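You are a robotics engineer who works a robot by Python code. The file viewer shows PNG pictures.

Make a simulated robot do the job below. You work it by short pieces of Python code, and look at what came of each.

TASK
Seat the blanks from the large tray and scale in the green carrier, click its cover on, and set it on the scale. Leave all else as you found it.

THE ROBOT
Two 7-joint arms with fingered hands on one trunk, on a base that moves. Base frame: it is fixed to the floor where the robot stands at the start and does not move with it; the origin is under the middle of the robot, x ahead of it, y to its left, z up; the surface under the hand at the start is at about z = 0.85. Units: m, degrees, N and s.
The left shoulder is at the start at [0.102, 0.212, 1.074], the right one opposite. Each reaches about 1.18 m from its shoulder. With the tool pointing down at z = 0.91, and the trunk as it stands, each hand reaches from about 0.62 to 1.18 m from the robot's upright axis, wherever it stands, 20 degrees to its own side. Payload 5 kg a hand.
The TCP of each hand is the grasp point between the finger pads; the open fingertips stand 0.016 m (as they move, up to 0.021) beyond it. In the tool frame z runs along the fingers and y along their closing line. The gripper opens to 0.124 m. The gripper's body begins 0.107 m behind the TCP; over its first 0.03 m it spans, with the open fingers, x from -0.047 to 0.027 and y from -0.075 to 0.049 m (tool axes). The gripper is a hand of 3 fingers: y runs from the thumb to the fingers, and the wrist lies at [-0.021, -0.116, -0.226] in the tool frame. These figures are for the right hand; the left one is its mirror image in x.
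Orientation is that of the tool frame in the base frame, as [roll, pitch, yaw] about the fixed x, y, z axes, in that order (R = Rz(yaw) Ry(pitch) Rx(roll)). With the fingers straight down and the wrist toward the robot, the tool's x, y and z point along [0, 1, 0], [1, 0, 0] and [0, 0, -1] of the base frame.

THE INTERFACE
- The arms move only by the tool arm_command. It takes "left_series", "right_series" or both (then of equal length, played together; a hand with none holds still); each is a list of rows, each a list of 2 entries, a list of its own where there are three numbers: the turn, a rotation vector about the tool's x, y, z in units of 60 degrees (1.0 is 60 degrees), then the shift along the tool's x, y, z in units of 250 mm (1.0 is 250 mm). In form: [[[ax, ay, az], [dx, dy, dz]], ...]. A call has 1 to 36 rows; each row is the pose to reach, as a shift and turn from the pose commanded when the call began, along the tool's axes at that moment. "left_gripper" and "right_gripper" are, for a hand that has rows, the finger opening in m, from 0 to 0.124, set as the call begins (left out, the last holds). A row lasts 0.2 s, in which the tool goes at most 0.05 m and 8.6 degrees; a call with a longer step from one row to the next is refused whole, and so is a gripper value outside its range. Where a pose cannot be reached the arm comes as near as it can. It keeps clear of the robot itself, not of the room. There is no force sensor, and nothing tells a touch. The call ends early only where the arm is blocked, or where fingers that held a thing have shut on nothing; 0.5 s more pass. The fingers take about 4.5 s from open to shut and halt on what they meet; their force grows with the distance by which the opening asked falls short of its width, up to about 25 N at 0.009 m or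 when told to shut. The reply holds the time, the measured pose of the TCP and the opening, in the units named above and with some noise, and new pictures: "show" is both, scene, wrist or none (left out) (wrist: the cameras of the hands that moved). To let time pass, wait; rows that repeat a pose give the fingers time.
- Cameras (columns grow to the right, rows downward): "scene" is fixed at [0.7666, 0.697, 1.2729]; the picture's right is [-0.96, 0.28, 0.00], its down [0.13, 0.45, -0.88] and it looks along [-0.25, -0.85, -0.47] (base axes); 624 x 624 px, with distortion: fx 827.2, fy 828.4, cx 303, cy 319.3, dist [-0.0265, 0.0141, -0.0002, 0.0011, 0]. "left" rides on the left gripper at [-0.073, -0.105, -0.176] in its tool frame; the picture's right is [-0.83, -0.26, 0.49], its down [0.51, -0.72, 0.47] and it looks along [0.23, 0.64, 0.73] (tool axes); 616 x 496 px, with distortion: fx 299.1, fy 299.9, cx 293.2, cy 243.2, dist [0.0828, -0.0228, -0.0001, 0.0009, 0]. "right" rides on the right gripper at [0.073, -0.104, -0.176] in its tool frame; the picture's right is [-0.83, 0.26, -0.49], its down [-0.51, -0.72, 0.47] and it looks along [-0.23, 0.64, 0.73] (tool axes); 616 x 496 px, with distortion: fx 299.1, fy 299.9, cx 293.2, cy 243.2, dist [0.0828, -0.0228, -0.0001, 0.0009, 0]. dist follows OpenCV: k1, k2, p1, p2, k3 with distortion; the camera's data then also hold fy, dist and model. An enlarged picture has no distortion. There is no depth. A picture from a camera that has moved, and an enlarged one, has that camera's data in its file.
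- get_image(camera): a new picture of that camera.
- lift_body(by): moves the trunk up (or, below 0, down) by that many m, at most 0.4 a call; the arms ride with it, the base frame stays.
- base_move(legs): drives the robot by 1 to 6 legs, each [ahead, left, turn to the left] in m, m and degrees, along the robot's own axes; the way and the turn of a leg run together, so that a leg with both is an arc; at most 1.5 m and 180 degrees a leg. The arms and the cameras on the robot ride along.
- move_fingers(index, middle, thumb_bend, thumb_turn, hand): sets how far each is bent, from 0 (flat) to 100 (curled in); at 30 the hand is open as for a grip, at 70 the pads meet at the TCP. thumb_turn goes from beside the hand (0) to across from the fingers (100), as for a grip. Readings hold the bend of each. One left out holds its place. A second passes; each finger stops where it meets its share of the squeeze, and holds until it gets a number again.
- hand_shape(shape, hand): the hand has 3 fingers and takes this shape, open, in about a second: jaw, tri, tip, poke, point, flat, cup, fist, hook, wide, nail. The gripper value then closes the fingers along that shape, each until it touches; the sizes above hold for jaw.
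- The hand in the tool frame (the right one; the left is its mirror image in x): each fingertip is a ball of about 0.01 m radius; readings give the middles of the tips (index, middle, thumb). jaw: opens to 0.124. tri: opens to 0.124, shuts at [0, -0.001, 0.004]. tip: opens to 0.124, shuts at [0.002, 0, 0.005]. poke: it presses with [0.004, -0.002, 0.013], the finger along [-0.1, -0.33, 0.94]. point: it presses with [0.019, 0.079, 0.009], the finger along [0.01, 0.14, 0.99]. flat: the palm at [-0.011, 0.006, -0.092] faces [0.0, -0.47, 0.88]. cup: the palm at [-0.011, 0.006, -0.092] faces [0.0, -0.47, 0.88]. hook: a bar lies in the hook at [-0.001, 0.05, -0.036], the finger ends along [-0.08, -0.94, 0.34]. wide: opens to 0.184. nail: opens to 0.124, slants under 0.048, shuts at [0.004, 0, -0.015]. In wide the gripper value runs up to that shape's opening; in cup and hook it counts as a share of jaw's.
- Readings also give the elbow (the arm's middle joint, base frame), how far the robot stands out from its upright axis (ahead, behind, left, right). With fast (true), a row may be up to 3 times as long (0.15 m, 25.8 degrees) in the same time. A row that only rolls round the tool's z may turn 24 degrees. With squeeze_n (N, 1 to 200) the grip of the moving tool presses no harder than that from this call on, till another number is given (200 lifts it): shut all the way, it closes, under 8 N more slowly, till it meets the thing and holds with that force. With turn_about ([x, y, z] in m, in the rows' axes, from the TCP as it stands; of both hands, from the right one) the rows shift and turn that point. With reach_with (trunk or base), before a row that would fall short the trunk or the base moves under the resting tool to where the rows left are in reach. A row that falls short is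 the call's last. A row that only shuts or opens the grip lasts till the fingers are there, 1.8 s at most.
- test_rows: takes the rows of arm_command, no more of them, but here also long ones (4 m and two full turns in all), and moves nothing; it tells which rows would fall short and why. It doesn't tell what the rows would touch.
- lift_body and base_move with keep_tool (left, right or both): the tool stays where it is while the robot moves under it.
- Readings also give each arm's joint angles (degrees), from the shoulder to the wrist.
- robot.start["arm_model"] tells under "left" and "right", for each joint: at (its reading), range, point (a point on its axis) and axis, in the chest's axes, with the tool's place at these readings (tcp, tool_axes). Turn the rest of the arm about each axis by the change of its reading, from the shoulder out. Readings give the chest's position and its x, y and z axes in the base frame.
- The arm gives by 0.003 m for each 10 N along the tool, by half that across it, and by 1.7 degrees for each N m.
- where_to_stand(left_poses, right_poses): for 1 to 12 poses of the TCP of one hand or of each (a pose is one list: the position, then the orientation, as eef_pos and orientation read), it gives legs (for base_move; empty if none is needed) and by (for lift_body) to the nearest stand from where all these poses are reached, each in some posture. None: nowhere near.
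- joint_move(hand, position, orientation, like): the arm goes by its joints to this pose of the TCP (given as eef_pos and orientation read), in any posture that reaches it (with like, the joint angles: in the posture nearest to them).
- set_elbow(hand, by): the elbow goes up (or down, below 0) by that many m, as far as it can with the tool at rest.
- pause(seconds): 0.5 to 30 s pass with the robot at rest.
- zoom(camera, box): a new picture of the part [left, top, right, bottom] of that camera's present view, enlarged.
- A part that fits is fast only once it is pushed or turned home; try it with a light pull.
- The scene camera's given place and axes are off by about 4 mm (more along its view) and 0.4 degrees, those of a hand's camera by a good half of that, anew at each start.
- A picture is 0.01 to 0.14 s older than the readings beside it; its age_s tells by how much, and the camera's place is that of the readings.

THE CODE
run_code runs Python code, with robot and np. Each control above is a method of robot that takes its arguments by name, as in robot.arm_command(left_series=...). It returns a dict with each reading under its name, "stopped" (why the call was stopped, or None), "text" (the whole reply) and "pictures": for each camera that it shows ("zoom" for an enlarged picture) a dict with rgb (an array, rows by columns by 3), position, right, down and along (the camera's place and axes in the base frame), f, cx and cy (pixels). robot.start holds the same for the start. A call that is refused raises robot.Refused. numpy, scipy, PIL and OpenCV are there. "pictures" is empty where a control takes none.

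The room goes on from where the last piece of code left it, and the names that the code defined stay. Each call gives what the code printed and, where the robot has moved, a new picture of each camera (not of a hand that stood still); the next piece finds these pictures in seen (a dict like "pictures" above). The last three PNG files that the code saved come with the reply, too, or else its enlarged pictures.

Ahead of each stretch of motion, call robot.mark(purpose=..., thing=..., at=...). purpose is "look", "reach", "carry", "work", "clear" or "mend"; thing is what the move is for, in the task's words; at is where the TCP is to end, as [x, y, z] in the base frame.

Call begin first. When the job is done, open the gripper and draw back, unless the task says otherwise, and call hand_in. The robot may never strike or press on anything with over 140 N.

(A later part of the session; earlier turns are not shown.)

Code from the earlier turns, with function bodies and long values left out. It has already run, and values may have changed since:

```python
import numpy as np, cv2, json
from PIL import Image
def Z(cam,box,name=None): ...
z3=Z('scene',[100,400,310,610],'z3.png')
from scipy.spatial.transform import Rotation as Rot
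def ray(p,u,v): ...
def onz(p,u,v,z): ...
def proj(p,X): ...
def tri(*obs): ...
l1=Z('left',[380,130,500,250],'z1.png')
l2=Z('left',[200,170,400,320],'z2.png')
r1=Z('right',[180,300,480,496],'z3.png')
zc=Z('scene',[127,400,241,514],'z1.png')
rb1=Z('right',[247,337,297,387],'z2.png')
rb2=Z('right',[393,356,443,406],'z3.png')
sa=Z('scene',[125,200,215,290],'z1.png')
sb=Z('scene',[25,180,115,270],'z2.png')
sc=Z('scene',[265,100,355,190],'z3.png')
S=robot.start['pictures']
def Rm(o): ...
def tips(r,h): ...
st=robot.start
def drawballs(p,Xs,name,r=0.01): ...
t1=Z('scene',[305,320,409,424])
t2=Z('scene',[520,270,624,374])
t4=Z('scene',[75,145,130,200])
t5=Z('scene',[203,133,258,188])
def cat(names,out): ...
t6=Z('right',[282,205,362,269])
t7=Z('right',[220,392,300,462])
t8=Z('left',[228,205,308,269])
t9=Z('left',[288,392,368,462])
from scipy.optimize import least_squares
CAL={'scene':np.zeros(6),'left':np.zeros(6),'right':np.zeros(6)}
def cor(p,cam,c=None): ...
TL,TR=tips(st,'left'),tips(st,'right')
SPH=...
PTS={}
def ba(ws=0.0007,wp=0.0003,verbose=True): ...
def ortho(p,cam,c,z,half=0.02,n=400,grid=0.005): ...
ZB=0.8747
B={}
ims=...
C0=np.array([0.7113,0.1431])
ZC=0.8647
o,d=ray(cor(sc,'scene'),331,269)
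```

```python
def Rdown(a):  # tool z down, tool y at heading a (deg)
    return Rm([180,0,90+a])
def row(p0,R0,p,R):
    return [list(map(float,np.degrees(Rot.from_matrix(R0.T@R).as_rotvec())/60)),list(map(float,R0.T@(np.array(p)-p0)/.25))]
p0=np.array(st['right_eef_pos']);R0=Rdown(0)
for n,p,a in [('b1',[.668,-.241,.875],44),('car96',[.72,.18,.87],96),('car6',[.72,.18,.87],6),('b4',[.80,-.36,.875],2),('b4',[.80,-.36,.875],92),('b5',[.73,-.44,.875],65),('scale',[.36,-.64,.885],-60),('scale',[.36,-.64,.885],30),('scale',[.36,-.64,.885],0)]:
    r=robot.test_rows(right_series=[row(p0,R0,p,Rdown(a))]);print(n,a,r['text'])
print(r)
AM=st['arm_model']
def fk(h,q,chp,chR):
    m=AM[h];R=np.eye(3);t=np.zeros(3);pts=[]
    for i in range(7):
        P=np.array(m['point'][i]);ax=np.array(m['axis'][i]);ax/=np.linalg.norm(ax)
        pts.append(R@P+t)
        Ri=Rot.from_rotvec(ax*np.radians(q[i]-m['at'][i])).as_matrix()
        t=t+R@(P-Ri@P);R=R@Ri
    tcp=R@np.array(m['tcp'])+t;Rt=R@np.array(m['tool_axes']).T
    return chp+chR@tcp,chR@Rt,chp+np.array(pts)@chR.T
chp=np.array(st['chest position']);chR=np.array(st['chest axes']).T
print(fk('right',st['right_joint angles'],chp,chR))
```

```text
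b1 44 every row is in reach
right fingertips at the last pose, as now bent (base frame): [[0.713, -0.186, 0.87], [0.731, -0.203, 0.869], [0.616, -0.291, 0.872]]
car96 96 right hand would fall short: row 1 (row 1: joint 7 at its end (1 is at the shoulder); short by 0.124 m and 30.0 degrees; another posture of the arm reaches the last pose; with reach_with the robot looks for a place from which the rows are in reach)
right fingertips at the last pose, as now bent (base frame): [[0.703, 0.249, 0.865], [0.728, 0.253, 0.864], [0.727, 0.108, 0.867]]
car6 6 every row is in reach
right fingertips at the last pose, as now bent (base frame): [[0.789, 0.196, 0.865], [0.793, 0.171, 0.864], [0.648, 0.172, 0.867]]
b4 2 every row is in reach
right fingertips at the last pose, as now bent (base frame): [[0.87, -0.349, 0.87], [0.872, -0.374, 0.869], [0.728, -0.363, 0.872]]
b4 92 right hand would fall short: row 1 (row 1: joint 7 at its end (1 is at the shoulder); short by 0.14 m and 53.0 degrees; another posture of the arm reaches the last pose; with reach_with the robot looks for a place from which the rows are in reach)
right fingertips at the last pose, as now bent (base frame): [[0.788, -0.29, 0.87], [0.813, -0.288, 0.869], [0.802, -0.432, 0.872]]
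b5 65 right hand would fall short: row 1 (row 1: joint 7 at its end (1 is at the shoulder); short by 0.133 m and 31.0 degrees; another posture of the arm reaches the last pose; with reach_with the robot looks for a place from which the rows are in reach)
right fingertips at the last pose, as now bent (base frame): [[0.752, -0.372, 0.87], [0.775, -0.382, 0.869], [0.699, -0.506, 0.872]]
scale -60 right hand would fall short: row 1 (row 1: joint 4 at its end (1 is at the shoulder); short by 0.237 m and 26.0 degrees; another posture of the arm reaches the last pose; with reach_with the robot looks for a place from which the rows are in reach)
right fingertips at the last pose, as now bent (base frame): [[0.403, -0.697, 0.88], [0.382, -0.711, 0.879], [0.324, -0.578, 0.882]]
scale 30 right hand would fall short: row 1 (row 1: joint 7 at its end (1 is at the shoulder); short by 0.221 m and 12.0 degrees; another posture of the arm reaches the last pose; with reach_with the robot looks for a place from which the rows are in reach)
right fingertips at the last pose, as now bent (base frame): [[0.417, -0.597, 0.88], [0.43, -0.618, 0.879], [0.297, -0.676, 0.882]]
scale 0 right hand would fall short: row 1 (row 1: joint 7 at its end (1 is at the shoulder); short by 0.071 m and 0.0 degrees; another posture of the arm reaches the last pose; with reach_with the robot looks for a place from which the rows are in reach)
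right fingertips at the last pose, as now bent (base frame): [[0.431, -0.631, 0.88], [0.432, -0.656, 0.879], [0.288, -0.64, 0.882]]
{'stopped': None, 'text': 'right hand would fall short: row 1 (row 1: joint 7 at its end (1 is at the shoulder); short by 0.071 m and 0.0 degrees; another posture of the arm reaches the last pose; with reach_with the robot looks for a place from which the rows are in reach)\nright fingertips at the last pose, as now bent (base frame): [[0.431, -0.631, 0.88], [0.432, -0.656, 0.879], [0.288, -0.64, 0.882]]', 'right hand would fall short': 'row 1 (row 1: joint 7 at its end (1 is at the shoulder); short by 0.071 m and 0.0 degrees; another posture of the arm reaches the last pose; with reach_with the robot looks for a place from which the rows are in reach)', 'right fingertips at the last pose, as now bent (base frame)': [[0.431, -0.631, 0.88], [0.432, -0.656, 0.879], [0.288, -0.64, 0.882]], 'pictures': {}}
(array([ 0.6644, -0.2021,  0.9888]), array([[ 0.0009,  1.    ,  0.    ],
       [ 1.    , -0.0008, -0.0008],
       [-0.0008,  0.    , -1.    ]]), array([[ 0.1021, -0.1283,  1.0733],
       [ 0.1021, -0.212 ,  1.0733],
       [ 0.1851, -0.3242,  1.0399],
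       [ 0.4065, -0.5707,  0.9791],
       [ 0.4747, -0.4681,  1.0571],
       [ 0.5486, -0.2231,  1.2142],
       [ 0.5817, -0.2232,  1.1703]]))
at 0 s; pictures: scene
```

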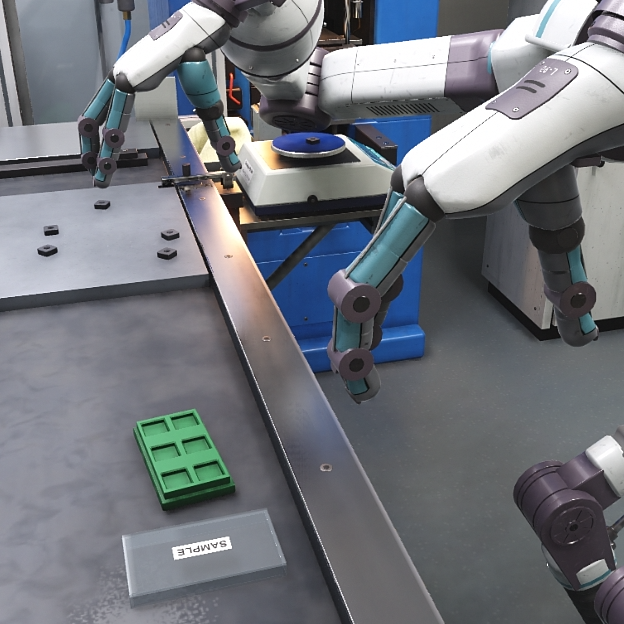

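```python
def ik(h,p,R,q0,chp,chR,ez=None,w=0.0005):
    lo,hi=np.array(AM[h]['range']).T
    q0=np.clip(q0,lo+.5,hi-.5)
    def f(q):
        t,Rt,pts=fk(h,q,chp,chR)
        r=list(t-p)+list(Rot.from_matrix(Rt.T@R).as_rotvec()*.3)
        if ez is not None:r.append((pts[3][2]-ez)*.3)
        else:r+=list(np.radians(q-q0)*w)
        return np.array(r)
    s=least_squares(f,q0,bounds=(lo,hi),max_nfev=60)
    return s.x,np.linalg.norm(s.fun[:7 if ez is not None else 6]),fk(h,s.x,chp,chR)[2]
import time;t0=time.time()
qR=np.array(st['right_joint angles']);qL=np.array(st['left_joint angles'])
qF=qR.copy();qF[4]+=180;qF[5]*=-1;qF[6]+=180
for dz in (0,0.2):
  c=chp+[0,0,dz]
  for h,q0,nm,ps in [('right',qR,'cur',[([.36,-.64,.885],-60),([.36,-.64,.885],30),([.72,.14,.86],6)]),('right',qF,'flip',[([.72,.14,.86],96),([.8,-.36,.86],92),([.8,-.36,.86],2),([.36,-.64,.885],-60),([.36,-.64,.885],30)]),('left',qL,'L',[([.72,.14,.86],-84),([.73,-.44,.86],-24),([.8,-.36,.86],-88),([.36,-.64,.885],-60)])]:
    for p,a in ps:
        for ez in (1.05,1.2,1.35):
            q,e,pts=ik(h,np.array(p),Rdown(a),q0,c,chR,ez+dz/2)
            if e<1e-3:print(dz,nm,p,a,np.round(q),np.round(pts[3],2))
print(time.time()-t0)
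print(robot.where_to_stand(right_poses=[[.36,-.64,.885,180,0,30],[.72,.14,.86,180,0,186]])['text'])
```

```text
0 cur [0.36, -0.64, 0.885] -60 [ 132.  126.  -87.  140. -122.   86. -108.] [-0.15 -0.62  1.05]
0 cur [0.36, -0.64, 0.885] -60 [ 102.  130.  -72.  140. -118.   69.  -97.] [-0.15 -0.6   1.2 ]
0 cur [0.36, -0.64, 0.885] -60 [  74.  138.  -61.  140. -119.   49.  -85.] [-0.09 -0.55  1.35]
0 cur [0.72, 0.14, 0.86] 6 [ 123.   19.  -85.  108. -128.   90.  -98.] [ 0.57 -0.33  1.05]
0 cur [0.72, 0.14, 0.86] 6 [ 144.   17. -107.  108. -117.   72.  -87.] [ 0.55 -0.32  1.2 ]
0 cur [0.72, 0.14, 0.86] 6 [ 165.    5. -130.  108. -105.   48.  -77.] [ 0.49 -0.23  1.35]
0 flip [0.72, 0.14, 0.86] 96 [123.  23. -84.  92. 106. -62. -32.] [ 0.56 -0.37  1.05]
0 flip [0.72, 0.14, 0.86] 96 [ 144.   20. -113.   92.  133.  -44.  -45.] [ 0.54 -0.35  1.2 ]
0 flip [0.8, -0.36, 0.86] 92 [121.  56. -79.  76. 121. -84. -73.] [ 0.4  -0.59  1.05]
0 flip [0.8, -0.36, 0.86] 92 [ 154.   50. -134.   76.  152.  -68.  -89.] [ 0.41 -0.56  1.2 ]
0 flip [0.8, -0.36, 0.86] 2 [119.  67. -79. 107.  64. -66.  42.] [ 0.32 -0.64  1.05]
0 flip [0.8, -0.36, 0.86] 2 [ 162.   61. -134.  107.   74.  -46.   51.] [ 0.33 -0.62  1.2 ]
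0 flip [0.36, -0.64, 0.885] -60 [132. 126. -87. 140.  58. -86.  72.] [-0.15 -0.62  1.05]
0 flip [0.36, -0.64, 0.885] -60 [102. 130. -72. 140.  62. -69.  83.] [-0.15 -0.6   1.2 ]
0 flip [0.36, -0.64, 0.885] -60 [ 74. 138. -61. 140.  61. -49.  95.] [-0.09 -0.55  1.35]
0 flip [0.36, -0.64, 0.885] 30 [-48.  53.  93. 119. 114. -69. -41.] [-0.16 -0.62  1.05]
0 flip [0.36, -0.64, 0.885] 30 [102. 130. -76. 119. 131. -52. -54.] [-0.15 -0.6   1.2 ]
0 flip [0.36, -0.64, 0.885] 30 [ 71. 137. -69. 119. 164. -39. -82.] [-0.07 -0.56  1.35]
0 L [0.72, 0.14, 0.86] -84 [122.  53. -82. 103. 110. -65. -38.] [0.42 0.57 1.05]
0 L [0.72, 0.14, 0.86] -84 [ 152.   49. -123.  103.  133.  -46.  -51.] [0.42 0.55 1.2 ]
0 L [0.73, -0.44, 0.86] -24 [123. -14. -84.  71.  52. -77.  63.] [0.56 0.06 1.05]
0 L [0.73, -0.44, 0.86] -24 [ 145.  -17. -110.   71.   78.  -57.   73.] [0.53 0.04 1.2 ]
0 L [0.8, -0.36, 0.86] -88 [123.  -6. -82.  56. 100. -63. -31.] [0.57 0.12 1.05]
0 L [0.8, -0.36, 0.86] -88 [ 145.  -11. -124.   56.  156.  -44.  -49.] [0.55 0.09 1.2 ]
0.2 cur [0.36, -0.64, 0.885] -60 [ 148.  130. -126.  135. -149.   76. -104.] [-0.16 -0.6   1.15]
0.2 cur [0.36, -0.64, 0.885] -60 [ 116.  120. -110.  135. -149.   64.  -84.] [-0.11 -0.64  1.3 ]
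0.2 cur [0.36, -0.64, 0.885] -60 [  65.  118.  -77.  135. -155.   52.  -57.] [ 0.02 -0.65  1.45]
0.2 cur [0.72, 0.14, 0.86] 6 [ 112.   18.  -96.  104. -144.   79.  -93.] [ 0.55 -0.33  1.15]
0.2 cur [0.72, 0.14, 0.86] 6 [ 132.   12. -120.  104. -133.   64.  -75.] [ 0.58 -0.28  1.3 ]
0.2 cur [0.72, 0.14, 0.86] 6 [ 152.   -7. -145.  104. -126.   41.  -52.] [ 0.54 -0.14  1.45]
0.2 flip [0.72, 0.14, 0.86] 96 [111.  22. -91.  87.  98. -52. -39.] [ 0.54 -0.36  1.15]
0.2 flip [0.72, 0.14, 0.86] 96 [ 132.   16. -122.   87.  132.  -31.  -54.] [ 0.57 -0.31  1.3 ]
0.2 flip [0.8, -0.36, 0.86] 92 [102.  52. -73.  71. 114. -75. -82.] [ 0.4  -0.57  1.15]
0.2 flip [0.8, -0.36, 0.86] 92 [ 135.   48. -131.   71.  153.  -58. -100.] [ 0.44 -0.55  1.3 ]
0.2 flip [0.8, -0.36, 0.86] 2 [ 94.  63. -71. 102.  48. -54.  45.] [ 0.32 -0.62  1.15]
0.2 flip [0.8, -0.36, 0.86] 2 [ 137.   59. -128.  102.   51.  -37.   65.] [ 0.37 -0.61  1.3 ]
0.2 flip [0.36, -0.64, 0.885] -60 [ 148.  130. -126.  135.   31.  -76.   76.] [-0.16 -0.6   1.15]
0.2 flip [0.36, -0.64, 0.885] -60 [ 116.  120. -110.  135.   31.  -64.   96.] [-0.11 -0.64  1.3 ]
0.2 flip [0.36, -0.64, 0.885] -60 [ 65. 118. -77. 135.  25. -52. 123.] [ 0.02 -0.65  1.45]
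0.2 flip [0.36, -0.64, 0.885] 30 [ 149.  130. -118.  115.  100.  -60.  -49.] [-0.15 -0.6   1.15]
0.2 flip [0.36, -0.64, 0.885] 30 [ 117.  122. -107.  115.  118.  -39.  -59.] [-0.12 -0.64  1.3 ]
0.2 flip [0.36, -0.64, 0.885] 30 [ 69. 120. -83. 115. -11.  23.  80.] [-0.01 -0.64  1.45]
0.2 L [0.72, 0.14, 0.86] -84 [104.  51. -82.  98. 100. -54. -46.] [0.41 0.56 1.15]
0.2 L [0.72, 0.14, 0.86] -84 [ 134.   46. -124.   98.  128.  -34.  -59.] [0.46 0.53 1.3 ]
0.2 L [0.73, -0.44, 0.86] -24 [111. -15. -96.  66.  43. -65.  68.] [0.54 0.05 1.15]
0.2 L [0.73, -0.44, 0.86] -24 [ 133.  -23. -125.   66.   69.  -46.   84.] [0.53 0.   1.3 ]
0.2 L [0.8, -0.36, 0.86] -88 [111.  -8. -89.  49.  99. -52. -40.] [0.55 0.11 1.15]
1.6021780967712402
legs: []
by: 0.0
at 0 s; pictures: scene
```

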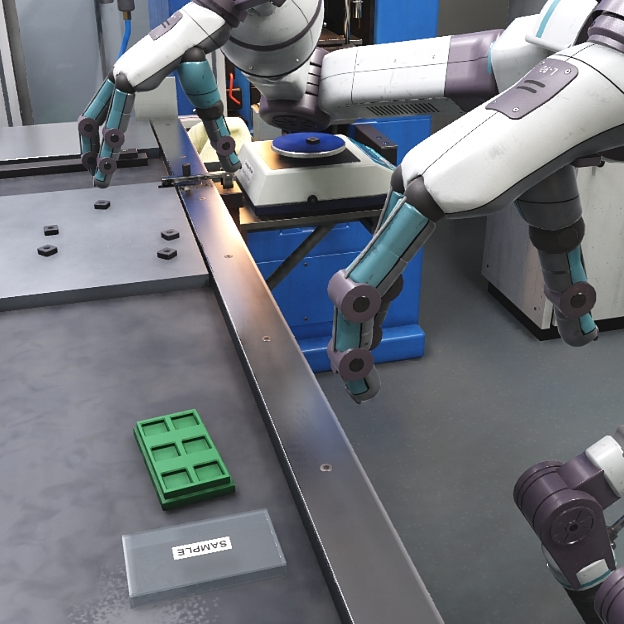

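```python
q=cor(S['scene'],'scene')
for uv in [(540,340),(425,358),(312,372),(485,280),(622,330)]:print(uv,onz(q,*uv,0))
robot.mark(purpose='reach',thing='blank on the large tray',at=[0.668,-0.241,0.87])
r=robot.lift_body(by=0.22,keep_tool='both');print(r['text'])
```

```text
(540, 340) [-0.5695 -1.2567  0.    ]
(425, 358) [-0.1812 -1.2594  0.    ]
(312, 372) [ 0.1673 -1.281   0.    ]
(485, 280) [-0.6094 -1.7019  0.    ]
(622, 330) [-0.8541 -1.2382  0.    ]
t: 4.0
left_eef_pos: [0.5557, 0.3161, 1.029]
left_orientation: [-180.0, -0.1, 90.0]
left_grip_width: 0.1237
left_shape: jaw
left_bend: [30.0, 30.0, 30.0, 97.0]
left_fingertips: [[-0.009, 0.0711, 0.0044], [0.0157, 0.0715, 0.0047], [-0.0004, -0.0718, 0.0018]]
left_joint angles: [41.5, 67.0, -16.3, 137.1, 49.6, -84.8, 48.8]
left_elbow: [0.1575, 0.6476, 1.12]
right_eef_pos: [0.6644, -0.2022, 0.9889]
right_orientation: [179.9, -0.1, 90.0]
right_grip_width: 0.1237
right_shape: jaw
right_bend: [30.0, 30.0, 30.0, 97.0]
right_fingertips: [[0.0089, 0.0711, 0.0047], [-0.0151, 0.0722, 0.0056], [0.0002, -0.0723, 0.002]]
right_joint angles: [75.7, 55.1, -57.5, 123.9, -138.0, 83.3, -120.2]
right_elbow: [0.3082, -0.5854, 1.1335]
trunk travel left (down, up): [-0.483, 0.081]
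robot x, y, heading: [-0.0008, -0.0012, 0.2]
stands out: [0.759, 0.26, 0.743, 0.676]
chest position: [0.0382, 0.0004, 1.3005]
chest axes: [[0.9272, 0.0, -0.3746], [0.0, 1.0, 0.0], [0.3746, 0.0, 0.9272]]
at 4 s; pictures: scene
```

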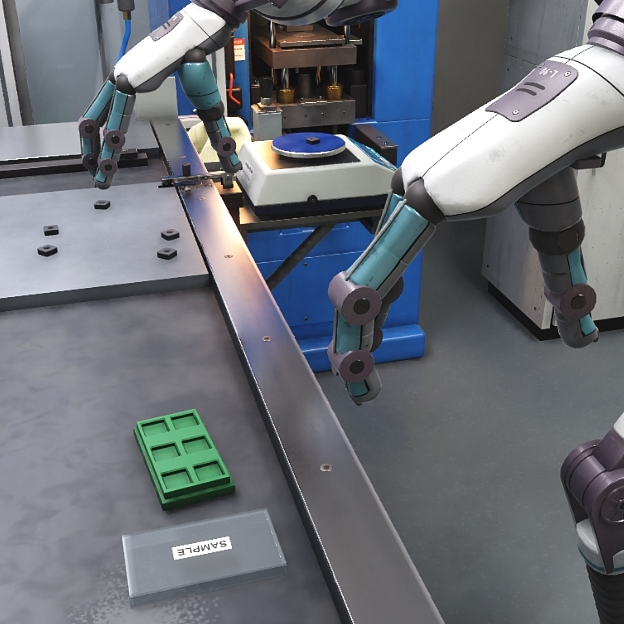

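```python
last=r
def chest(r): return np.array(r['chest position']),np.array(r['chest axes']).T
chp,chR=chest(r)
qR=np.array(r['right_joint angles']);p0=np.array(r['right_eef_pos'])
def flip(q):
    q=q.copy();q[4]+=180;q[5]*=-1;q[6]+=180;return q
def dev(qa,qb):
    P=np.array([fk('right',qa+(qb-qa)*s,chp,chR)[0] for s in np.linspace(0,1,31)])
    a,b=P[0],P[-1];s=np.clip((P-a)@(b-a)/((b-a)@(b-a)),0,1)
    return np.linalg.norm(P-a-np.outer(s,b-a),axis=1).max(),P.min(0),P.max(0)
for e0 in (1.133,1.25,1.35,1.45):
    qa,e,_=ik('right',p0,Rdown(0),qR,chp,chR,e0)
    for e1 in (1.2,1.3,1.4,1.45):
        qb,e2,pts=ik('right',np.array([.668,-.241,.95]),Rdown(44),flip(qa),chp,chR,e1)
        print(e0,e1,round(e+e2,4),np.round(qa),np.round(qb),dev(qa,qb))
```

```text
1.133 1.2 0.0 [  76.   55.  -58.  124. -138.   83. -120.] [ 86.  65. -73. 113.  76. -51.   3.] (np.float64(0.2871541755127709), array([ 0.5831, -0.2424,  0.95  ]), array([ 0.8092, -0.0079,  1.231 ]))
1.133 1.3 0.0 [  76.   55.  -58.  124. -138.   83. -120.] [ 117.   65. -111.  113.   81.  -37.    7.] (np.float64(0.2774601137462875), array([ 0.5614, -0.241 ,  0.95  ]), array([0.7802, 0.0079, 1.186 ]))
1.133 1.4 0.0 [  76.   55.  -58.  124. -138.   83. -120.] [ 140.   56. -141.  113.   87.  -22.   10.] (np.float64(0.291642387063272), array([ 0.5292, -0.241 ,  0.95  ]), array([0.7381, 0.0368, 1.1369]))
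1.133 1.45 0.0077 [  76.   55.  -58.  124. -138.   83. -120.] [ 144.   53. -147.  113.   89.  -19.   11.] (np.float64(0.3001898942711341), array([ 0.5193, -0.2402,  0.951 ]), array([0.7264, 0.047 , 1.1256]))
1.25 1.2 0.0 [ 103.   60.  -90.  124. -133.   72. -109.] [ 86.  65. -73. 113.  76. -51.   3.] (np.float64(0.26392288158178484), array([ 0.5914, -0.2465,  0.95  ]), array([ 0.8094, -0.0167,  1.2057]))
1.25 1.3 0.0 [ 103.   60.  -90.  124. -133.   72. -109.] [ 117.   65. -111.  113.   81.  -37.    7.] (np.float64(0.2325321989581607), array([ 0.5779, -0.241 ,  0.95  ]), array([ 0.781 , -0.0233,  1.1582]))
1.25 1.4 0.0 [ 103.   60.  -90.  124. -133.   72. -109.] [ 140.   56. -141.  113.   87.  -22.   10.] (np.float64(0.22551976302434212), array([ 0.5554, -0.241 ,  0.95  ]), array([ 0.7422, -0.0131,  1.1077]))
1.25 1.45 0.0077 [ 103.   60.  -90.  124. -133.   72. -109.] [ 144.   53. -147.  113.   89.  -19.   11.] (np.float64(0.22938371403766117), array([ 0.5482, -0.2402,  0.951 ]), array([ 0.7315, -0.0074,  1.0958]))
1.35 1.2 0.0 [ 127.   56. -118.  124. -131.   61.  -98.] [ 86.  65. -73. 113.  76. -51.   3.] (np.float64(0.2572391230066441), array([ 0.5974, -0.2453,  0.95  ]), array([ 0.809 , -0.0088,  1.186 ]))
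1.35 1.3 0.0 [ 127.   56. -118.  124. -131.   61.  -98.] [ 117.   65. -111.  113.   81.  -37.    7.] (np.float64(0.2091130327711607), array([ 0.5911, -0.2428,  0.95  ]), array([ 0.7821, -0.0359,  1.1375]))
1.35 1.4 0.0 [ 127.   56. -118.  124. -131.   61.  -98.] [ 140.   56. -141.  113.   87.  -22.   10.] (np.float64(0.18032774712274785), array([ 0.5762, -0.241 ,  0.95  ]), array([ 0.7452, -0.0475,  1.0875]))
1.35 1.45 0.0077 [ 127.   56. -118.  124. -131.   61.  -98.] [ 144.   53. -147.  113.   89.  -19.   11.] (np.float64(0.1791311787499627), array([ 0.5712, -0.2402,  0.951 ]), array([ 0.7355, -0.0472,  1.0756]))
1.45 1.2 0.0 [ 144.   47. -141.  124. -131.   50.  -87.] [ 86.  65. -73. 113.  76. -51.   3.] (np.float64(0.2623541642943251), array([ 0.6012, -0.2416,  0.95  ]), array([0.8079, 0.0154, 1.1636]))
1.45 1.3 0.0 [ 144.   47. -141.  124. -131.   50.  -87.] [ 117.   65. -111.  113.   81.  -37.    7.] (np.float64(0.19730549450074597), array([ 0.6027, -0.2428,  0.95  ]), array([ 0.7819, -0.0354,  1.1153]))
1.45 1.4 0.0 [ 144.   47. -141.  124. -131.   50.  -87.] [ 140.   56. -141.  113.   87.  -22.   10.] (np.float64(0.14655119642355935), array([ 0.5964, -0.2414,  0.95  ]), array([ 0.7473, -0.0714,  1.068 ]))
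1.45 1.45 0.0077 [ 144.   47. -141.  124. -131.   50.  -87.] [ 144.   53. -147.  113.   89.  -19.   11.] (np.float64(0.1393917645974926), array([ 0.5932, -0.2402,  0.951 ]), array([ 0.7378, -0.0768,  1.0569]))
at 4 s; pictures: none, as the robot has not moved
```

```python
robot.mark(purpose='reach',thing='blank on the large tray',at=[0.668,-0.241,0.87])
r=robot.hand_shape(shape='nail',hand='right');print(r['right_fingertips'],r['right_bend'])
tp=np.array([.668,-.241,.97])-Rdown(44)@[.004,0,0]
qb,e2,pts=ik('right',tp,Rdown(44),np.array([140,56,-141,113,87,-22,10.]),chp,chR,1.38)
print(qb,e2)
try:
    r=robot.joint_move(hand='right',position=list(map(float,tp)),orientation=[180,0,134],like=list(map(float,qb)));print(r['text'])
except robot.Refused as e:print('refused',e)
last=r
```

```text
[[0.0004, 0.0705, 0.0034], [-0.0134, -0.0027, -0.0508], [0.0002, -0.0723, 0.002]] [31.0, 90.0, 30.0, 97.0]
[ 136.6694   59.864  -133.858   112.949    88.3986  -28.1892    7.0793] 2.571467531077253e-10
t: 11.6
left_eef_pos: [0.5557, 0.3156, 1.0308]
left_orientation: [179.9, -0.1, 90.0]
left_grip_width: 0.1237
left_shape: jaw
left_bend: [30.0, 30.0, 30.0, 97.0]
left_fingertips: [[-0.009, 0.0711, 0.0044], [0.0157, 0.0715, 0.0047], [-0.0004, -0.0718, 0.0018]]
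left_joint angles: [41.3, 67.0, -16.4, 137.0, 49.5, -84.7, 48.8]
left_elbow: [0.1546, 0.6479, 1.1224]
right_eef_pos: [0.6703, -0.2438, 0.9695]
right_orientation: [179.6, 0.1, 134.2]
right_grip_width: 0.1163
right_shape: nail
right_bend: [31.0, 93.0, 30.0, 97.0]
right_fingertips: [[0.0004, 0.0705, 0.0034], [-0.0131, -0.0046, -0.0573], [0.0002, -0.0723, 0.002]]
right_joint angles: [131.3, 61.9, -127.3, 112.9, 86.4, -31.1, 6.7]
right_elbow: [0.2993, -0.6173, 1.3559]
trunk travel left (down, up): [-0.483, 0.081]
robot x, y, heading: [-0.0008, -0.0012, 0.2]
stands out: [0.737, 0.26, 0.743, 0.713]
chest position: [0.0383, -0.0005, 1.302]
chest axes: [[0.9287, 0.0, -0.3709], [0.0, 1.0, 0.0], [0.3709, 0.0, 0.9287]]
at 12 s; pictures: scene, right
```

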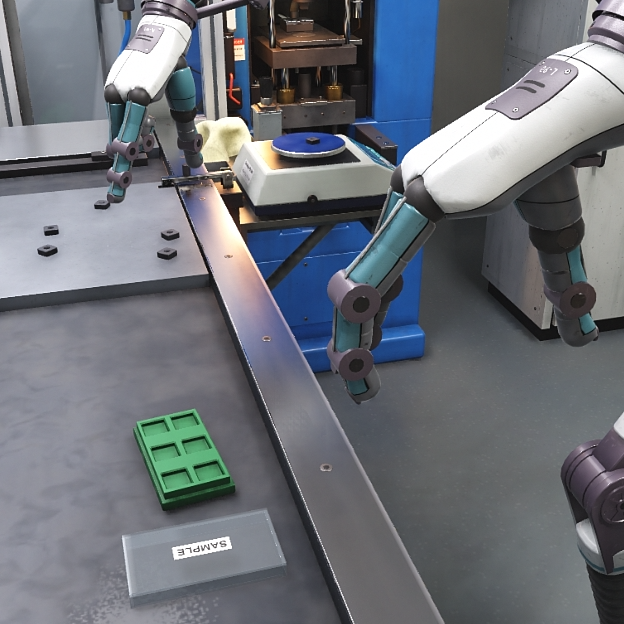

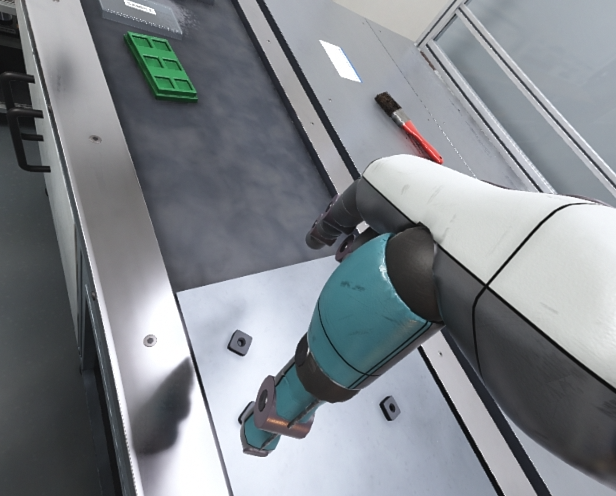

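```python
def ZP(cam,X,half,ref=None):
    p=ref or seen.get(cam) or robot.get_image(camera=cam)['pictures'][cam]
    u,v=proj(cor(p,cam),X)[0];H,W=p['rgb'].shape[:2]
    hv=half*H/W
    u=np.clip(u,half,W-half);v=np.clip(v,hv,H-hv)
    return Z(cam,[int(u-half),int(v-hv),int(u+half),int(v+hv)])
def markpts(p,cam,Xs):
    im=p['rgb'].copy()
    for q in proj(cor(p,cam),Xs): cv2.drawMarker(im,(int(round(q[0])),int(round(q[1]))),(255,0,0),cv2.MARKER_CROSS,9,1)
    return im
def save(name,*ims):
    H=max(i.shape[0] for i in ims)
    Image.fromarray(np.hstack([np.pad(i,((0,H-i.shape[0]),(0,0),(0,0))) for i in ims])).save(name)
def PT(n): return tri(*[(cor(p,c),*uv) for p,c,uv in PTS[n]])[0]
a1=ZP('right',B['b1'],30);a3=ZP('right',B['b3'],30);ac=ZP('right',[.711,.143,.864],55)
save('z1.png',markpts(a1,'right',B['b1']));save('z2.png',markpts(a3,'right',B['b3']));save('z3.png',markpts(ac,'right',[PT('car%d'%i) for i in range(4)]))
print(proj(cor(a1,'right'),B['b1']),proj(cor(a3,'right'),B['b3']),proj(cor(ac,'right'),[PT('car%d'%i) for i in range(4)]))
print(a1['position'],a3['position'],ac['position'],a1['along'],a3['along'],ac['along'])
```

```text
[[298.478  237.8145]] [[304.5679 244.0703]] [[494.1382 397.1445]
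 [285.6265 382.0277]
 [122.5225  76.2839]
 [334.0406 115.9741]]
[ 0.5443 -0.2661  1.1456] [ 0.5443 -0.2661  1.1456] [ 0.5443 -0.2661  1.1456] [ 0.6229  0.283  -0.7293] [ 0.6229  0.283  -0.7294] [ 0.6229  0.283  -0.7293]
at 14 s; pictures: z1.png, z2.png, z3.png
```

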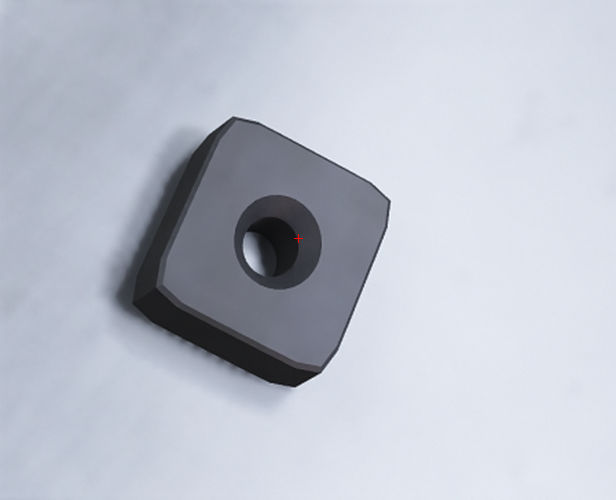

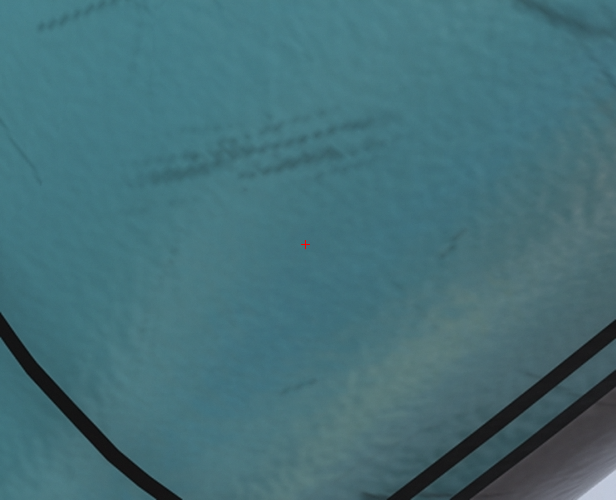

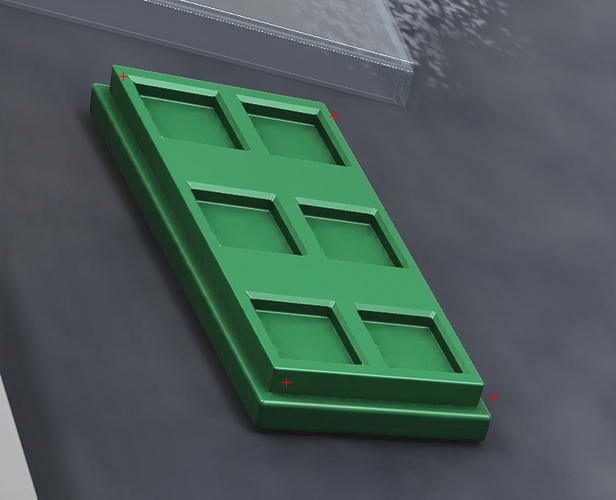

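```python
a4=ZP('right',B['b4'],30);at=ZP('right',PT('trayc'),30)
g=robot.get_image(camera='right');print(g['text'])
save('z1.png',markpts(a4,'right',B['b4']),markpts(at,'right',PT('trayc')))
T=tips(last,'right')
u1=ZP('scene',T[0],27);u2=ZP('scene',T[2],27)
drawballs(cor(u1,'scene'),T,'a.png',.0094);drawballs(cor(u2,'scene'),T,'b.png',.0105);cat(['a.png','b.png'],'z2.png')
print(fk('right',last['right_joint angles'],*chest(last))[0],last['right_eef_pos'])
print(seen['right']['position'],a4['position'])
```

```text
taken
[ 0.6714 -0.2446  0.9693] [0.6703, -0.2438, 0.9695]
[ 0.5434 -0.2642  1.1459] [ 0.5443 -0.2661  1.1456]
at 17 s; pictures: a.png, b.png, z2.png
```

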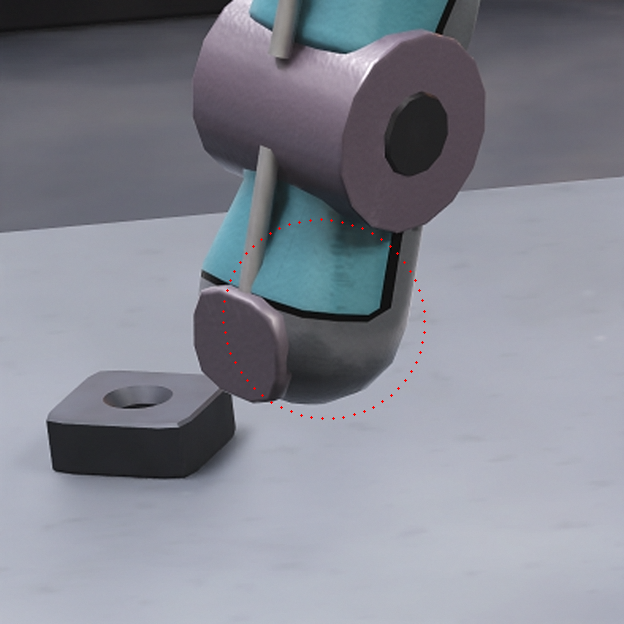

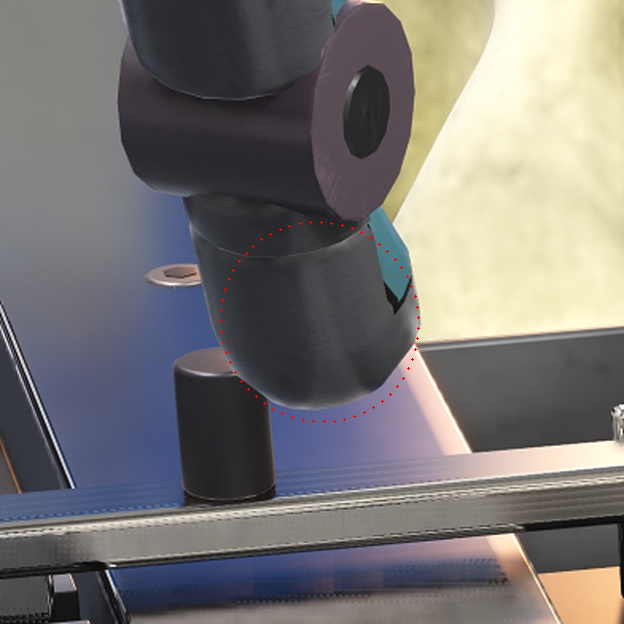

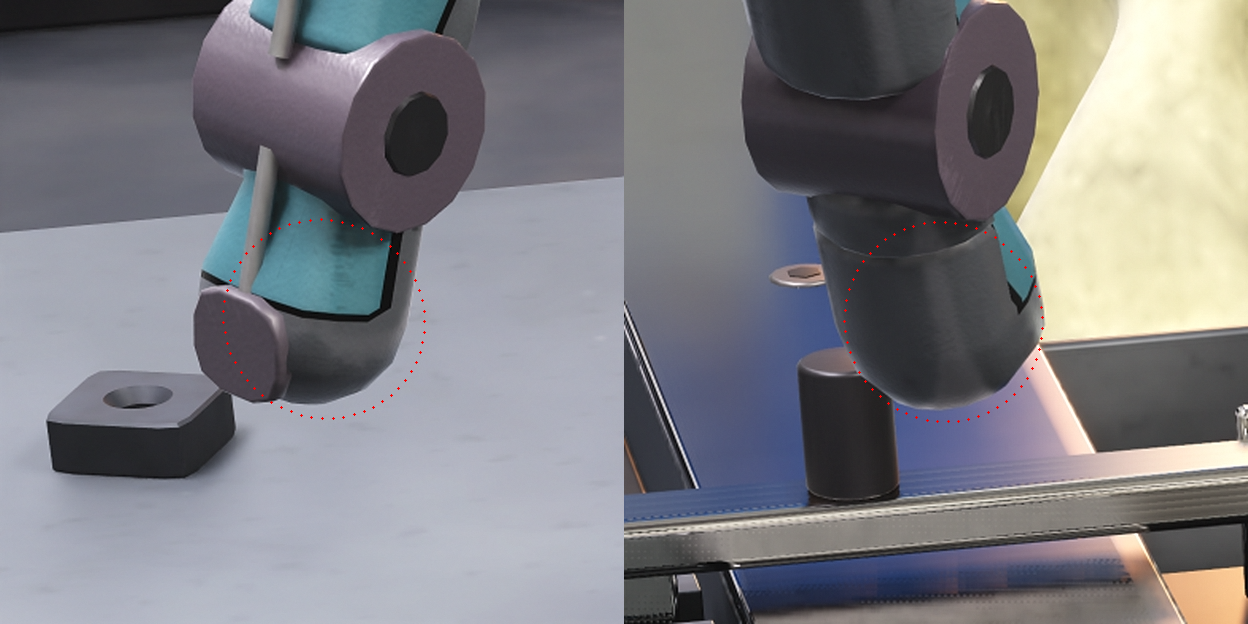

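```python
def camR(p):
    U,_,Vt=np.linalg.svd(np.c_[p['right'],p['down'],p['along']]);return U@Vt
MNT={}
for h in ('left','right'):
    R=Rm(st[h+'_orientation']);MNT[h]=(R.T@(S[h]['position']-st[h+'_eef_pos']),R.T@camR(S[h]))
def pic2pose(p,h):
    R=camR(p)@MNT[h][1].T;return np.array(p['position'])-R@MNT[h][0],R
def rd(r,h): return np.array(r[h+'_eef_pos']),Rm(r[h+'_orientation'])
STN={}
def station(name,h,poses):
    p=np.mean([a for a,b in poses],0);R=Rot.from_matrix([b for a,b in poses]).mean().as_matrix()
    STN[name]=dict(h=h,p=p,R=R,n=len(poses),d=np.zeros(6))
def spose(name,D=None):
    s=STN[name];d=s['d'] if D is None else D[name]
    return s['p']+d[3:],Rot.from_rotvec(d[:3]).as_matrix()@s['R']
def V(p,key,C=None,D=None):
    C=C or CAL
    if key=='scene':return cor(p,'scene',C['scene'])
    h=STN[key]['h'];t,R=spose(key,D);q=dict(p)
    q['position']=t+R@MNT[h][0];q['right'],q['down'],q['along']=(R@MNT[h][1]).T
    return cor(q,h,C[h])
c0=chest(st)
station('R0','right',[rd(st,'right'),fk('right',AM['right']['at'],*c0)[:2]])
station('L0','left',[rd(st,'left'),fk('left',AM['left']['at'],*c0)[:2]])
ps=[rd(last,'right'),fk('right',last['right_joint angles'],*chest(last))[:2],pic2pose(seen['right'],'right'),pic2pose(a1,'right')]
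for a,b in ps:print(a,Rot.from_matrix(b).as_euler('xyz',degrees=True))
station('R1','right',ps)
m={'left':'L0','right':'R0','scene':'scene'}
PTS={n:[(p,m[c],uv) for p,c,uv in ob] for n,ob in PTS.items()}
PTS['b1'].append((a1,'R1',(278,242)))
for i,uv in enumerate([(483,383),(275,368),(113,65),(324,104)]):PTS['car%d'%i].append((ac,'R1',uv))
idx=[('R0',0),('R0',2),('L0',1),('L0',2),('R0',0),('R0',1),('R0',2),('L0',0),('L0',1),('L0',2)]
SP2=[(p,m[c],s,np.array(st[STN[s]['h']+'_fingertips'][i]),uv,k) for (p,c,X,uv,k),(s,i) in zip(SPH,idx)]
SP2+=[(u1,'scene','R1',np.array(last['right_fingertips'][0]),[(305,404),(340,400),(365,388),(390,363),(403,338)],0),
      (u2,'scene','R1',np.array(last['right_fingertips'][2]),[(222,355),(245,385),(275,403),(312,409),(350,402),(378,388),(405,358)],1)]
def PT(n): return tri(*[(V(p,c),*uv) for p,c,uv in PTS[n]])[0]
def ba(verbose=True):
    names=list(CAL);sn=[s for s in STN if any(c==s for ob in PTS.values() for _,c,_ in ob) or any(x[2]==s for x in SP2)]
    def res(x,pr=False):
        C={n:x[6*i:6*i+6] for i,n in enumerate(names)};r=[]
        D={n:x[20+6*i:26+6*i] for i,n in enumerate(sn)}
        for n in names:
            k=1 if n=='scene' else .6
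            r+=list(C[n][:3]/np.radians(.3*k))+list(C[n][3:]/(.003*k))
        for n in sn:
            k=np.sqrt(STN[n]['n']);r+=list(D[n][:3]/np.radians(.12)*k)+list(D[n][3:]/.0008*k)
        r+=list((x[18:20]-.01)/.001)
        for p,cam,s,Xt,uv,k in SP2:
            q=V(p,cam,C,D);e=[];t,R=spose(s,D);X=t+R@Xt
            for u,v in uv:
                o,d=ray(q,u,v);e.append(np.linalg.norm(np.cross(X-o,d))-x[18+k])
            if pr:print(cam,s,k,np.round(np.array(e)*1e3,1))
            r+=list(np.array(e)/(.0006 if k==0 else .0015))
        for n,ob in PTS.items():
            qs=[(V(p,cam,C,D),*uv) for p,cam,uv in ob]
            X,e=tri(*qs)
            if pr:print(n,X,e)
            for q in qs:
                o,d=ray(*q);r+=list(np.cross(X-o,d)/.00025)
        return np.array(r)
    x0=np.r_[np.concatenate([CAL[n] for n in names]),.01,.01,np.concatenate([STN[n]['d'] for n in sn])]
    s=least_squares(res,x0,x_scale=.001,max_nfev=8)
    for i,n in enumerate(names):
        CAL[n]=s.x[6*i:6*i+6];print(n,np.degrees(CAL[n][:3]),CAL[n][3:]*1e3)
    for i,n in enumerate(sn):
        STN[n]['d']=d=s.x[20+6*i:26+6*i];print(n,np.degrees(d[:3]),d[3:]*1e3)
    print(s.x[18:20])
    if verbose:res(s.x,True)
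ba()
save('z1.png',a4['rgb'],at['rgb'])
```

```text
[ 0.6703 -0.2438  0.9695] [179.6   0.1 134.2]
[ 0.6714 -0.2446  0.9693] [179.7562   0.0964 134.1535]
[ 0.6689 -0.2417  0.9713] [179.6247  -0.0432 134.2607]
[ 0.6696 -0.2434  0.9708] [179.6822  -0.0933 134.3252]
scene [ 0.216  -0.1348  0.2088] [-1.5018  0.0725  5.7657]
left [ 0.001   0.007  -0.0628] [2.1574 0.5768 1.0789]
right [ 0.1178 -0.1881  0.0337] [-2.1486 -3.1177  0.9616]
R0 [ 0.0241  0.0309 -0.0119] [-0.6815  0.2072 -0.1758]
L0 [-0.005  -0.0048  0.0291] [-0.0267  0.2378  0.0779]
R1 [ 0.0052 -0.0065 -0.0087] [ 0.3538 -0.1289  0.0985]
[0.0094 0.011 ]
scene R0 0 [-0.3 -0.  -0.   0.2  0.1  0.2]
scene R0 1 [-0.3 -0.5 -0.4 -0.   0.1]
scene L0 0 [ 0.   0.1 -0.1  0.1  0.4]
scene L0 1 [-0.8 -0.7 -0.7 -0.5 -0.3  0.3]
R0 R0 0 [-0.2  0.  -0.1 -0.1 -0.3 -0.3]
R0 R0 0 [-0.  -0.2  0.3  0.3  0.4  0.6]
R0 R0 1 [0.4 0.7 1.2 0.8]
L0 L0 0 [-0.6 -0.8 -0.5 -0.1 -0.2 -0. ]
L0 L0 0 [ 0.3  0.6  0.4  0.2 -0.1 -0.1]
L0 L0 1 [0.1 0.4 1.  1.2]
scene R1 0 [ 0.2  0.1 -0.  -0.2 -0.3]
scene R1 1 [-0.2  0.   0.  -0.1 -0.1  0.1  0.3]
car0 [0.7413 0.0981 0.8658] [0.0001, 0.0001, 0.0001]
car1 [0.6902 0.0926 0.8658] [0.0001, 0.0, 0.0]
car2 [0.6801 0.1914 0.8658] [0.0002, 0.0001, 0.0001]
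car3 [0.7314 0.1965 0.8655] [0.0001, 0.0001, 0.0]
cov0 [0.7663 0.23   0.8621] [0.0, 0.0]
cov1 [0.6611 0.2309 0.862 ] [0.0001, 0.0001]
b1 [ 0.6668 -0.2406  0.8741] [0.0, 0.0, 0.0001]
b5 [ 0.7298 -0.4395  0.8738] [0.0, 0.0]
trayc [ 0.628  -0.1766  0.8668] [0.0, 0.0]
at 17 s; pictures: z1.png
```

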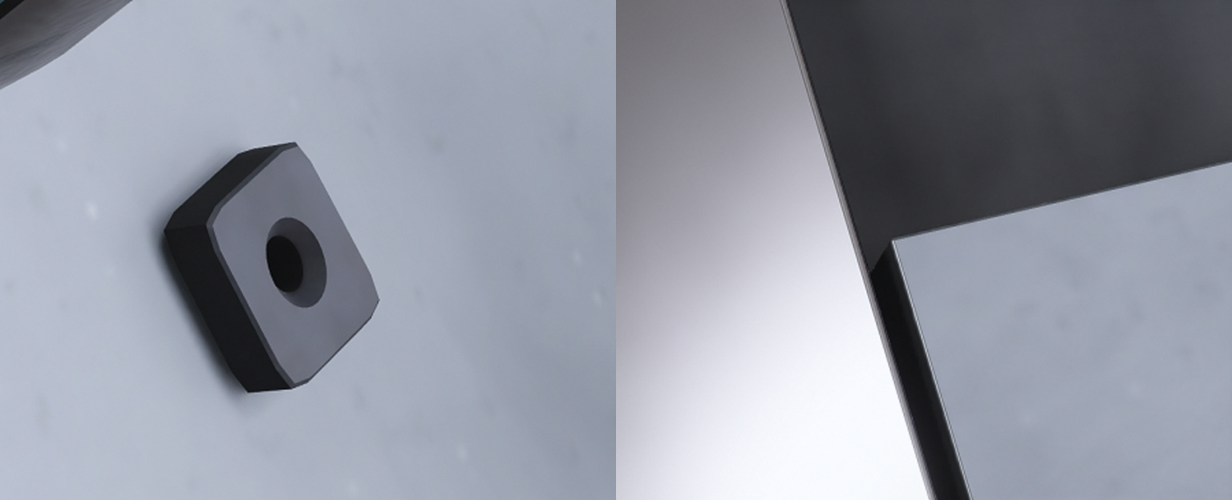

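```python
PTS['b4']=[(sb,'scene',(178,331)),(a4,'R1',(296,262))]
PTS['trayc'].append((at,'R1',(277,240)))
ba(False)
for n in ('b1','b4','b5','trayc','car0','car2'):print(n,tri(*[(V(p,c),*uv) for p,c,uv in PTS[n]]))
from scipy.spatial.transform import Slerp
CMD={'right':(tp.copy(),Rdown(44)),'left':(np.array([.5556,.3155,1.0296]),Rdown(0))}
LOG=[]
def send(h,poses,grip=None,show=None,**kw):
    global last
    p0,R0=CMD[h]
    a={h+'_series':[row(p0,R0,p,R) for p,R in poses]}
    if grip is not None:a[h+'_gripper']=float(grip)
    if show:a['show']=show
    r=robot.arm_command(**a,**kw);last=r
    if r['stopped']:
        print('STOPPED',r['text']);CMD[h]=rd(r,h)
        raise RuntimeError('stopped')
    CMD[h]=(np.array(poses[-1][0],float),poses[-1][1])
    LOG.append((h,CMD[h],r))
    f=fk(h,r[h+'_joint angles'],*chest(r))
    print(f"t={r['t']} cmd",CMD[h][0],'err',np.round((np.array(r[h+'_eef_pos'])-CMD[h][0])*1e3,1),'fk',np.round((f[0]-CMD[h][0])*1e3,1),r[h+'_orientation'],'w',r[h+'_grip_width'],'tips',r[h+'_fingertips'],'q',r[h+'_joint angles'],'el',r[h+'_elbow'])
    return r
def path(start,wps,R1=None,n=None,vmax=.04,wmax=7.,blend=.03,rot=(0,1),nmin=2):
    p0,R0=start;R1=R0 if R1 is None else R1
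    W=[np.array(p0,float)]+[np.array(w,float) for w in wps]
    P=[W[0]]
    for i in range(1,len(W)-1):
        a,b,c=W[i-1],W[i],W[i+1];la,lc=np.linalg.norm(b-a),np.linalg.norm(c-b)
        A=b+(a-b)/la*min(blend,la*.5);Cc=b+(c-b)/lc*min(blend,lc*.5)
        for s in np.linspace(0,1,15):P.append((1-s)**2*A+2*s*(1-s)*b+s*s*Cc)
    P.append(W[-1]);P=np.array(P)
    L=np.r_[0,np.cumsum(np.linalg.norm(np.diff(P,axis=0),axis=1)+1e-9)]
    sl=Slerp([0,1],Rot.from_matrix([R0,R1]))
    def gen(n):
        t=np.linspace(0,1,201);v=np.minimum(1,np.minimum(t,1-t)/.25+.08);sv=np.r_[0,np.cumsum((v[1:]+v[:-1])/2)];sv/=sv[-1]
        s=np.interp(np.arange(1,n+1)/n,t,sv)
        return [(np.array([np.interp(x*L[-1],L,P[:,k]) for k in range(3)]),sl(np.clip((x-rot[0])/(rot[1]-rot[0]),0,1)).as_matrix()) for x in s]
    k=n or nmin
    while True:
        o=gen(k);q=[(p0,R0)]+o
        if max(np.linalg.norm(q[i+1][0]-q[i][0]) for i in range(k))<=vmax and max(np.degrees(Rot.from_matrix(q[i][1].T@q[i+1][1]).magnitude()) for i in range(k))<=wmax:return o
        k+=1
def go(h,wps,R1=None,grip=None,show=None,sq=None,**kw):
    o=path(CMD[h],wps,R1,**kw);ex={'squeeze_n':sq} if sq else {}
    while len(o)>36:
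        send(h,o[:36],grip,**ex);o=o[36:];grip=None
    return send(h,o,grip,show,**ex)
b=PT('b1')
robot.mark(purpose='reach',thing='blank on the large tray',at=[float(b[0]),float(b[1]),0.868])
r=go('right',[np.array([b[0],b[1],.897])-Rdown(44)@[.004,0,0]],grip=.028,n=16)
```

```text
scene [ 0.2059 -0.1568  0.2418] [-1.2677 -0.0198  5.8549]
left [ 0.0171  0.0039 -0.0655] [2.1649 0.6316 1.0741]
right [ 0.1353 -0.201   0.055 ] [-2.1127 -3.0369  1.1749]
R0 [ 0.0111  0.0248 -0.0063] [-0.6704  0.2621 -0.1057]
L0 [-0.0059 -0.0101  0.0282] [-0.0192  0.2661  0.0794]
R1 [ 0.0116  0.0012 -0.0112] [ 0.3491 -0.1696  0.062 ]
[0.0094 0.011 ]
b1 (array([ 0.6669, -0.2406,  0.8741]), [0.0, 0.0001, 0.0001])
b4 (array([ 0.8012, -0.3627,  0.8736]), [0.0001, 0.0001])
b5 (array([ 0.7299, -0.4392,  0.874 ]), [0.0, 0.0])
trayc (array([ 0.6282, -0.1764,  0.8669]), [0.0001, 0.0001, 0.0001])
car0 (array([0.7413, 0.0981, 0.8659]), [0.0001, 0.0001, 0.0001])
car2 (array([0.6801, 0.1914, 0.8659]), [0.0002, 0.0001, 0.0001])
t=20.8 cmd [ 0.6697 -0.2434  0.897 ] err [-0.4  0.9 -3. ] fk [-1.3 -1.2 -1.8] [179.9, 0.0, 134.2] w 0.0277 tips [[0.0057, 0.0241, -0.0145], [-0.0131, -0.0046, -0.0573], [0.0028, -0.0247, -0.0154]] q [119.9, 61.5, -122.2, 110.4, 78.4, -28.3, 9.3] el [0.3121, -0.6181, 1.309]
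at 21 s; pictures: scene, right
```

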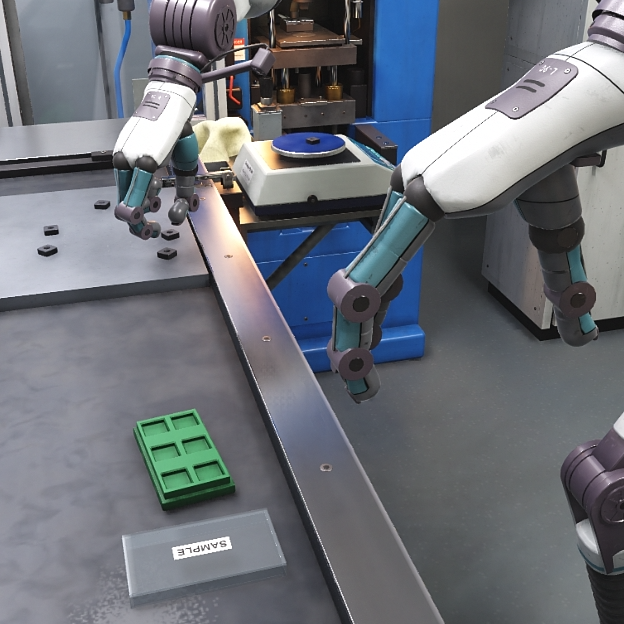

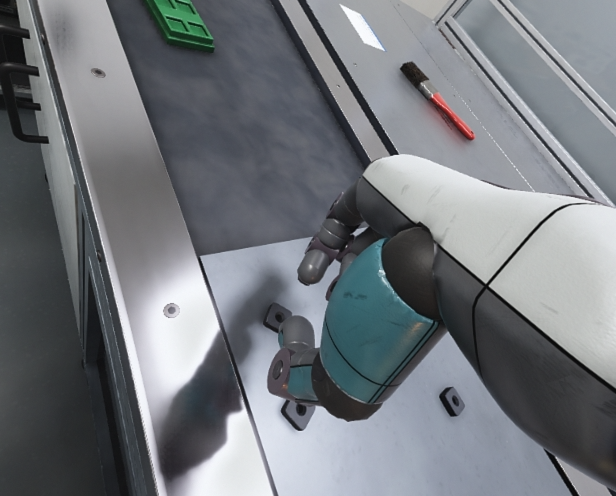

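```python
def newstation(name,h,*pics):
    ps=[rd(last,h),fk(h,last[h+'_joint angles'],*chest(last))[:2]]+[pic2pose(p,h) for p in pics]
    station(name,h,ps);print(name,STN[name]['p'],'-cmd',(STN[name]['p']-CMD[h][0])*1e3,Rot.from_matrix(STN[name]['R']).as_euler('xyz',degrees=True))
T=tips(last,'right')
v1=Z('scene',[108,170,208,270]);v2=Z('right',[235,245,355,355]);v3=ZP('right',PT('b4'),30)
newstation('R2','right',seen['right'],v2)
t,R=spose('R2');T=t+np.array(last['right_fingertips'])@R.T
drawballs(V(v1,'scene'),T[[0,2]],'z1.png',.0097);drawballs(V(v2,'R2'),T[[0,2]],'z2.png',.0097)
print(proj(V(v2,'R2'),PT('b1')),proj(V(v3,'R2'),PT('b4')))
save('z3.png',v3['rgb'])
```

```text
R2 [ 0.6687 -0.2425  0.8958] -cmd [-1.0359  0.9262 -1.2221] [179.8517  -0.0647 134.2336]
[[241.1178 329.5831]] [[316.5654 243.0282]]
at 21 s; pictures: z1.png, z2.png, z3.png
```

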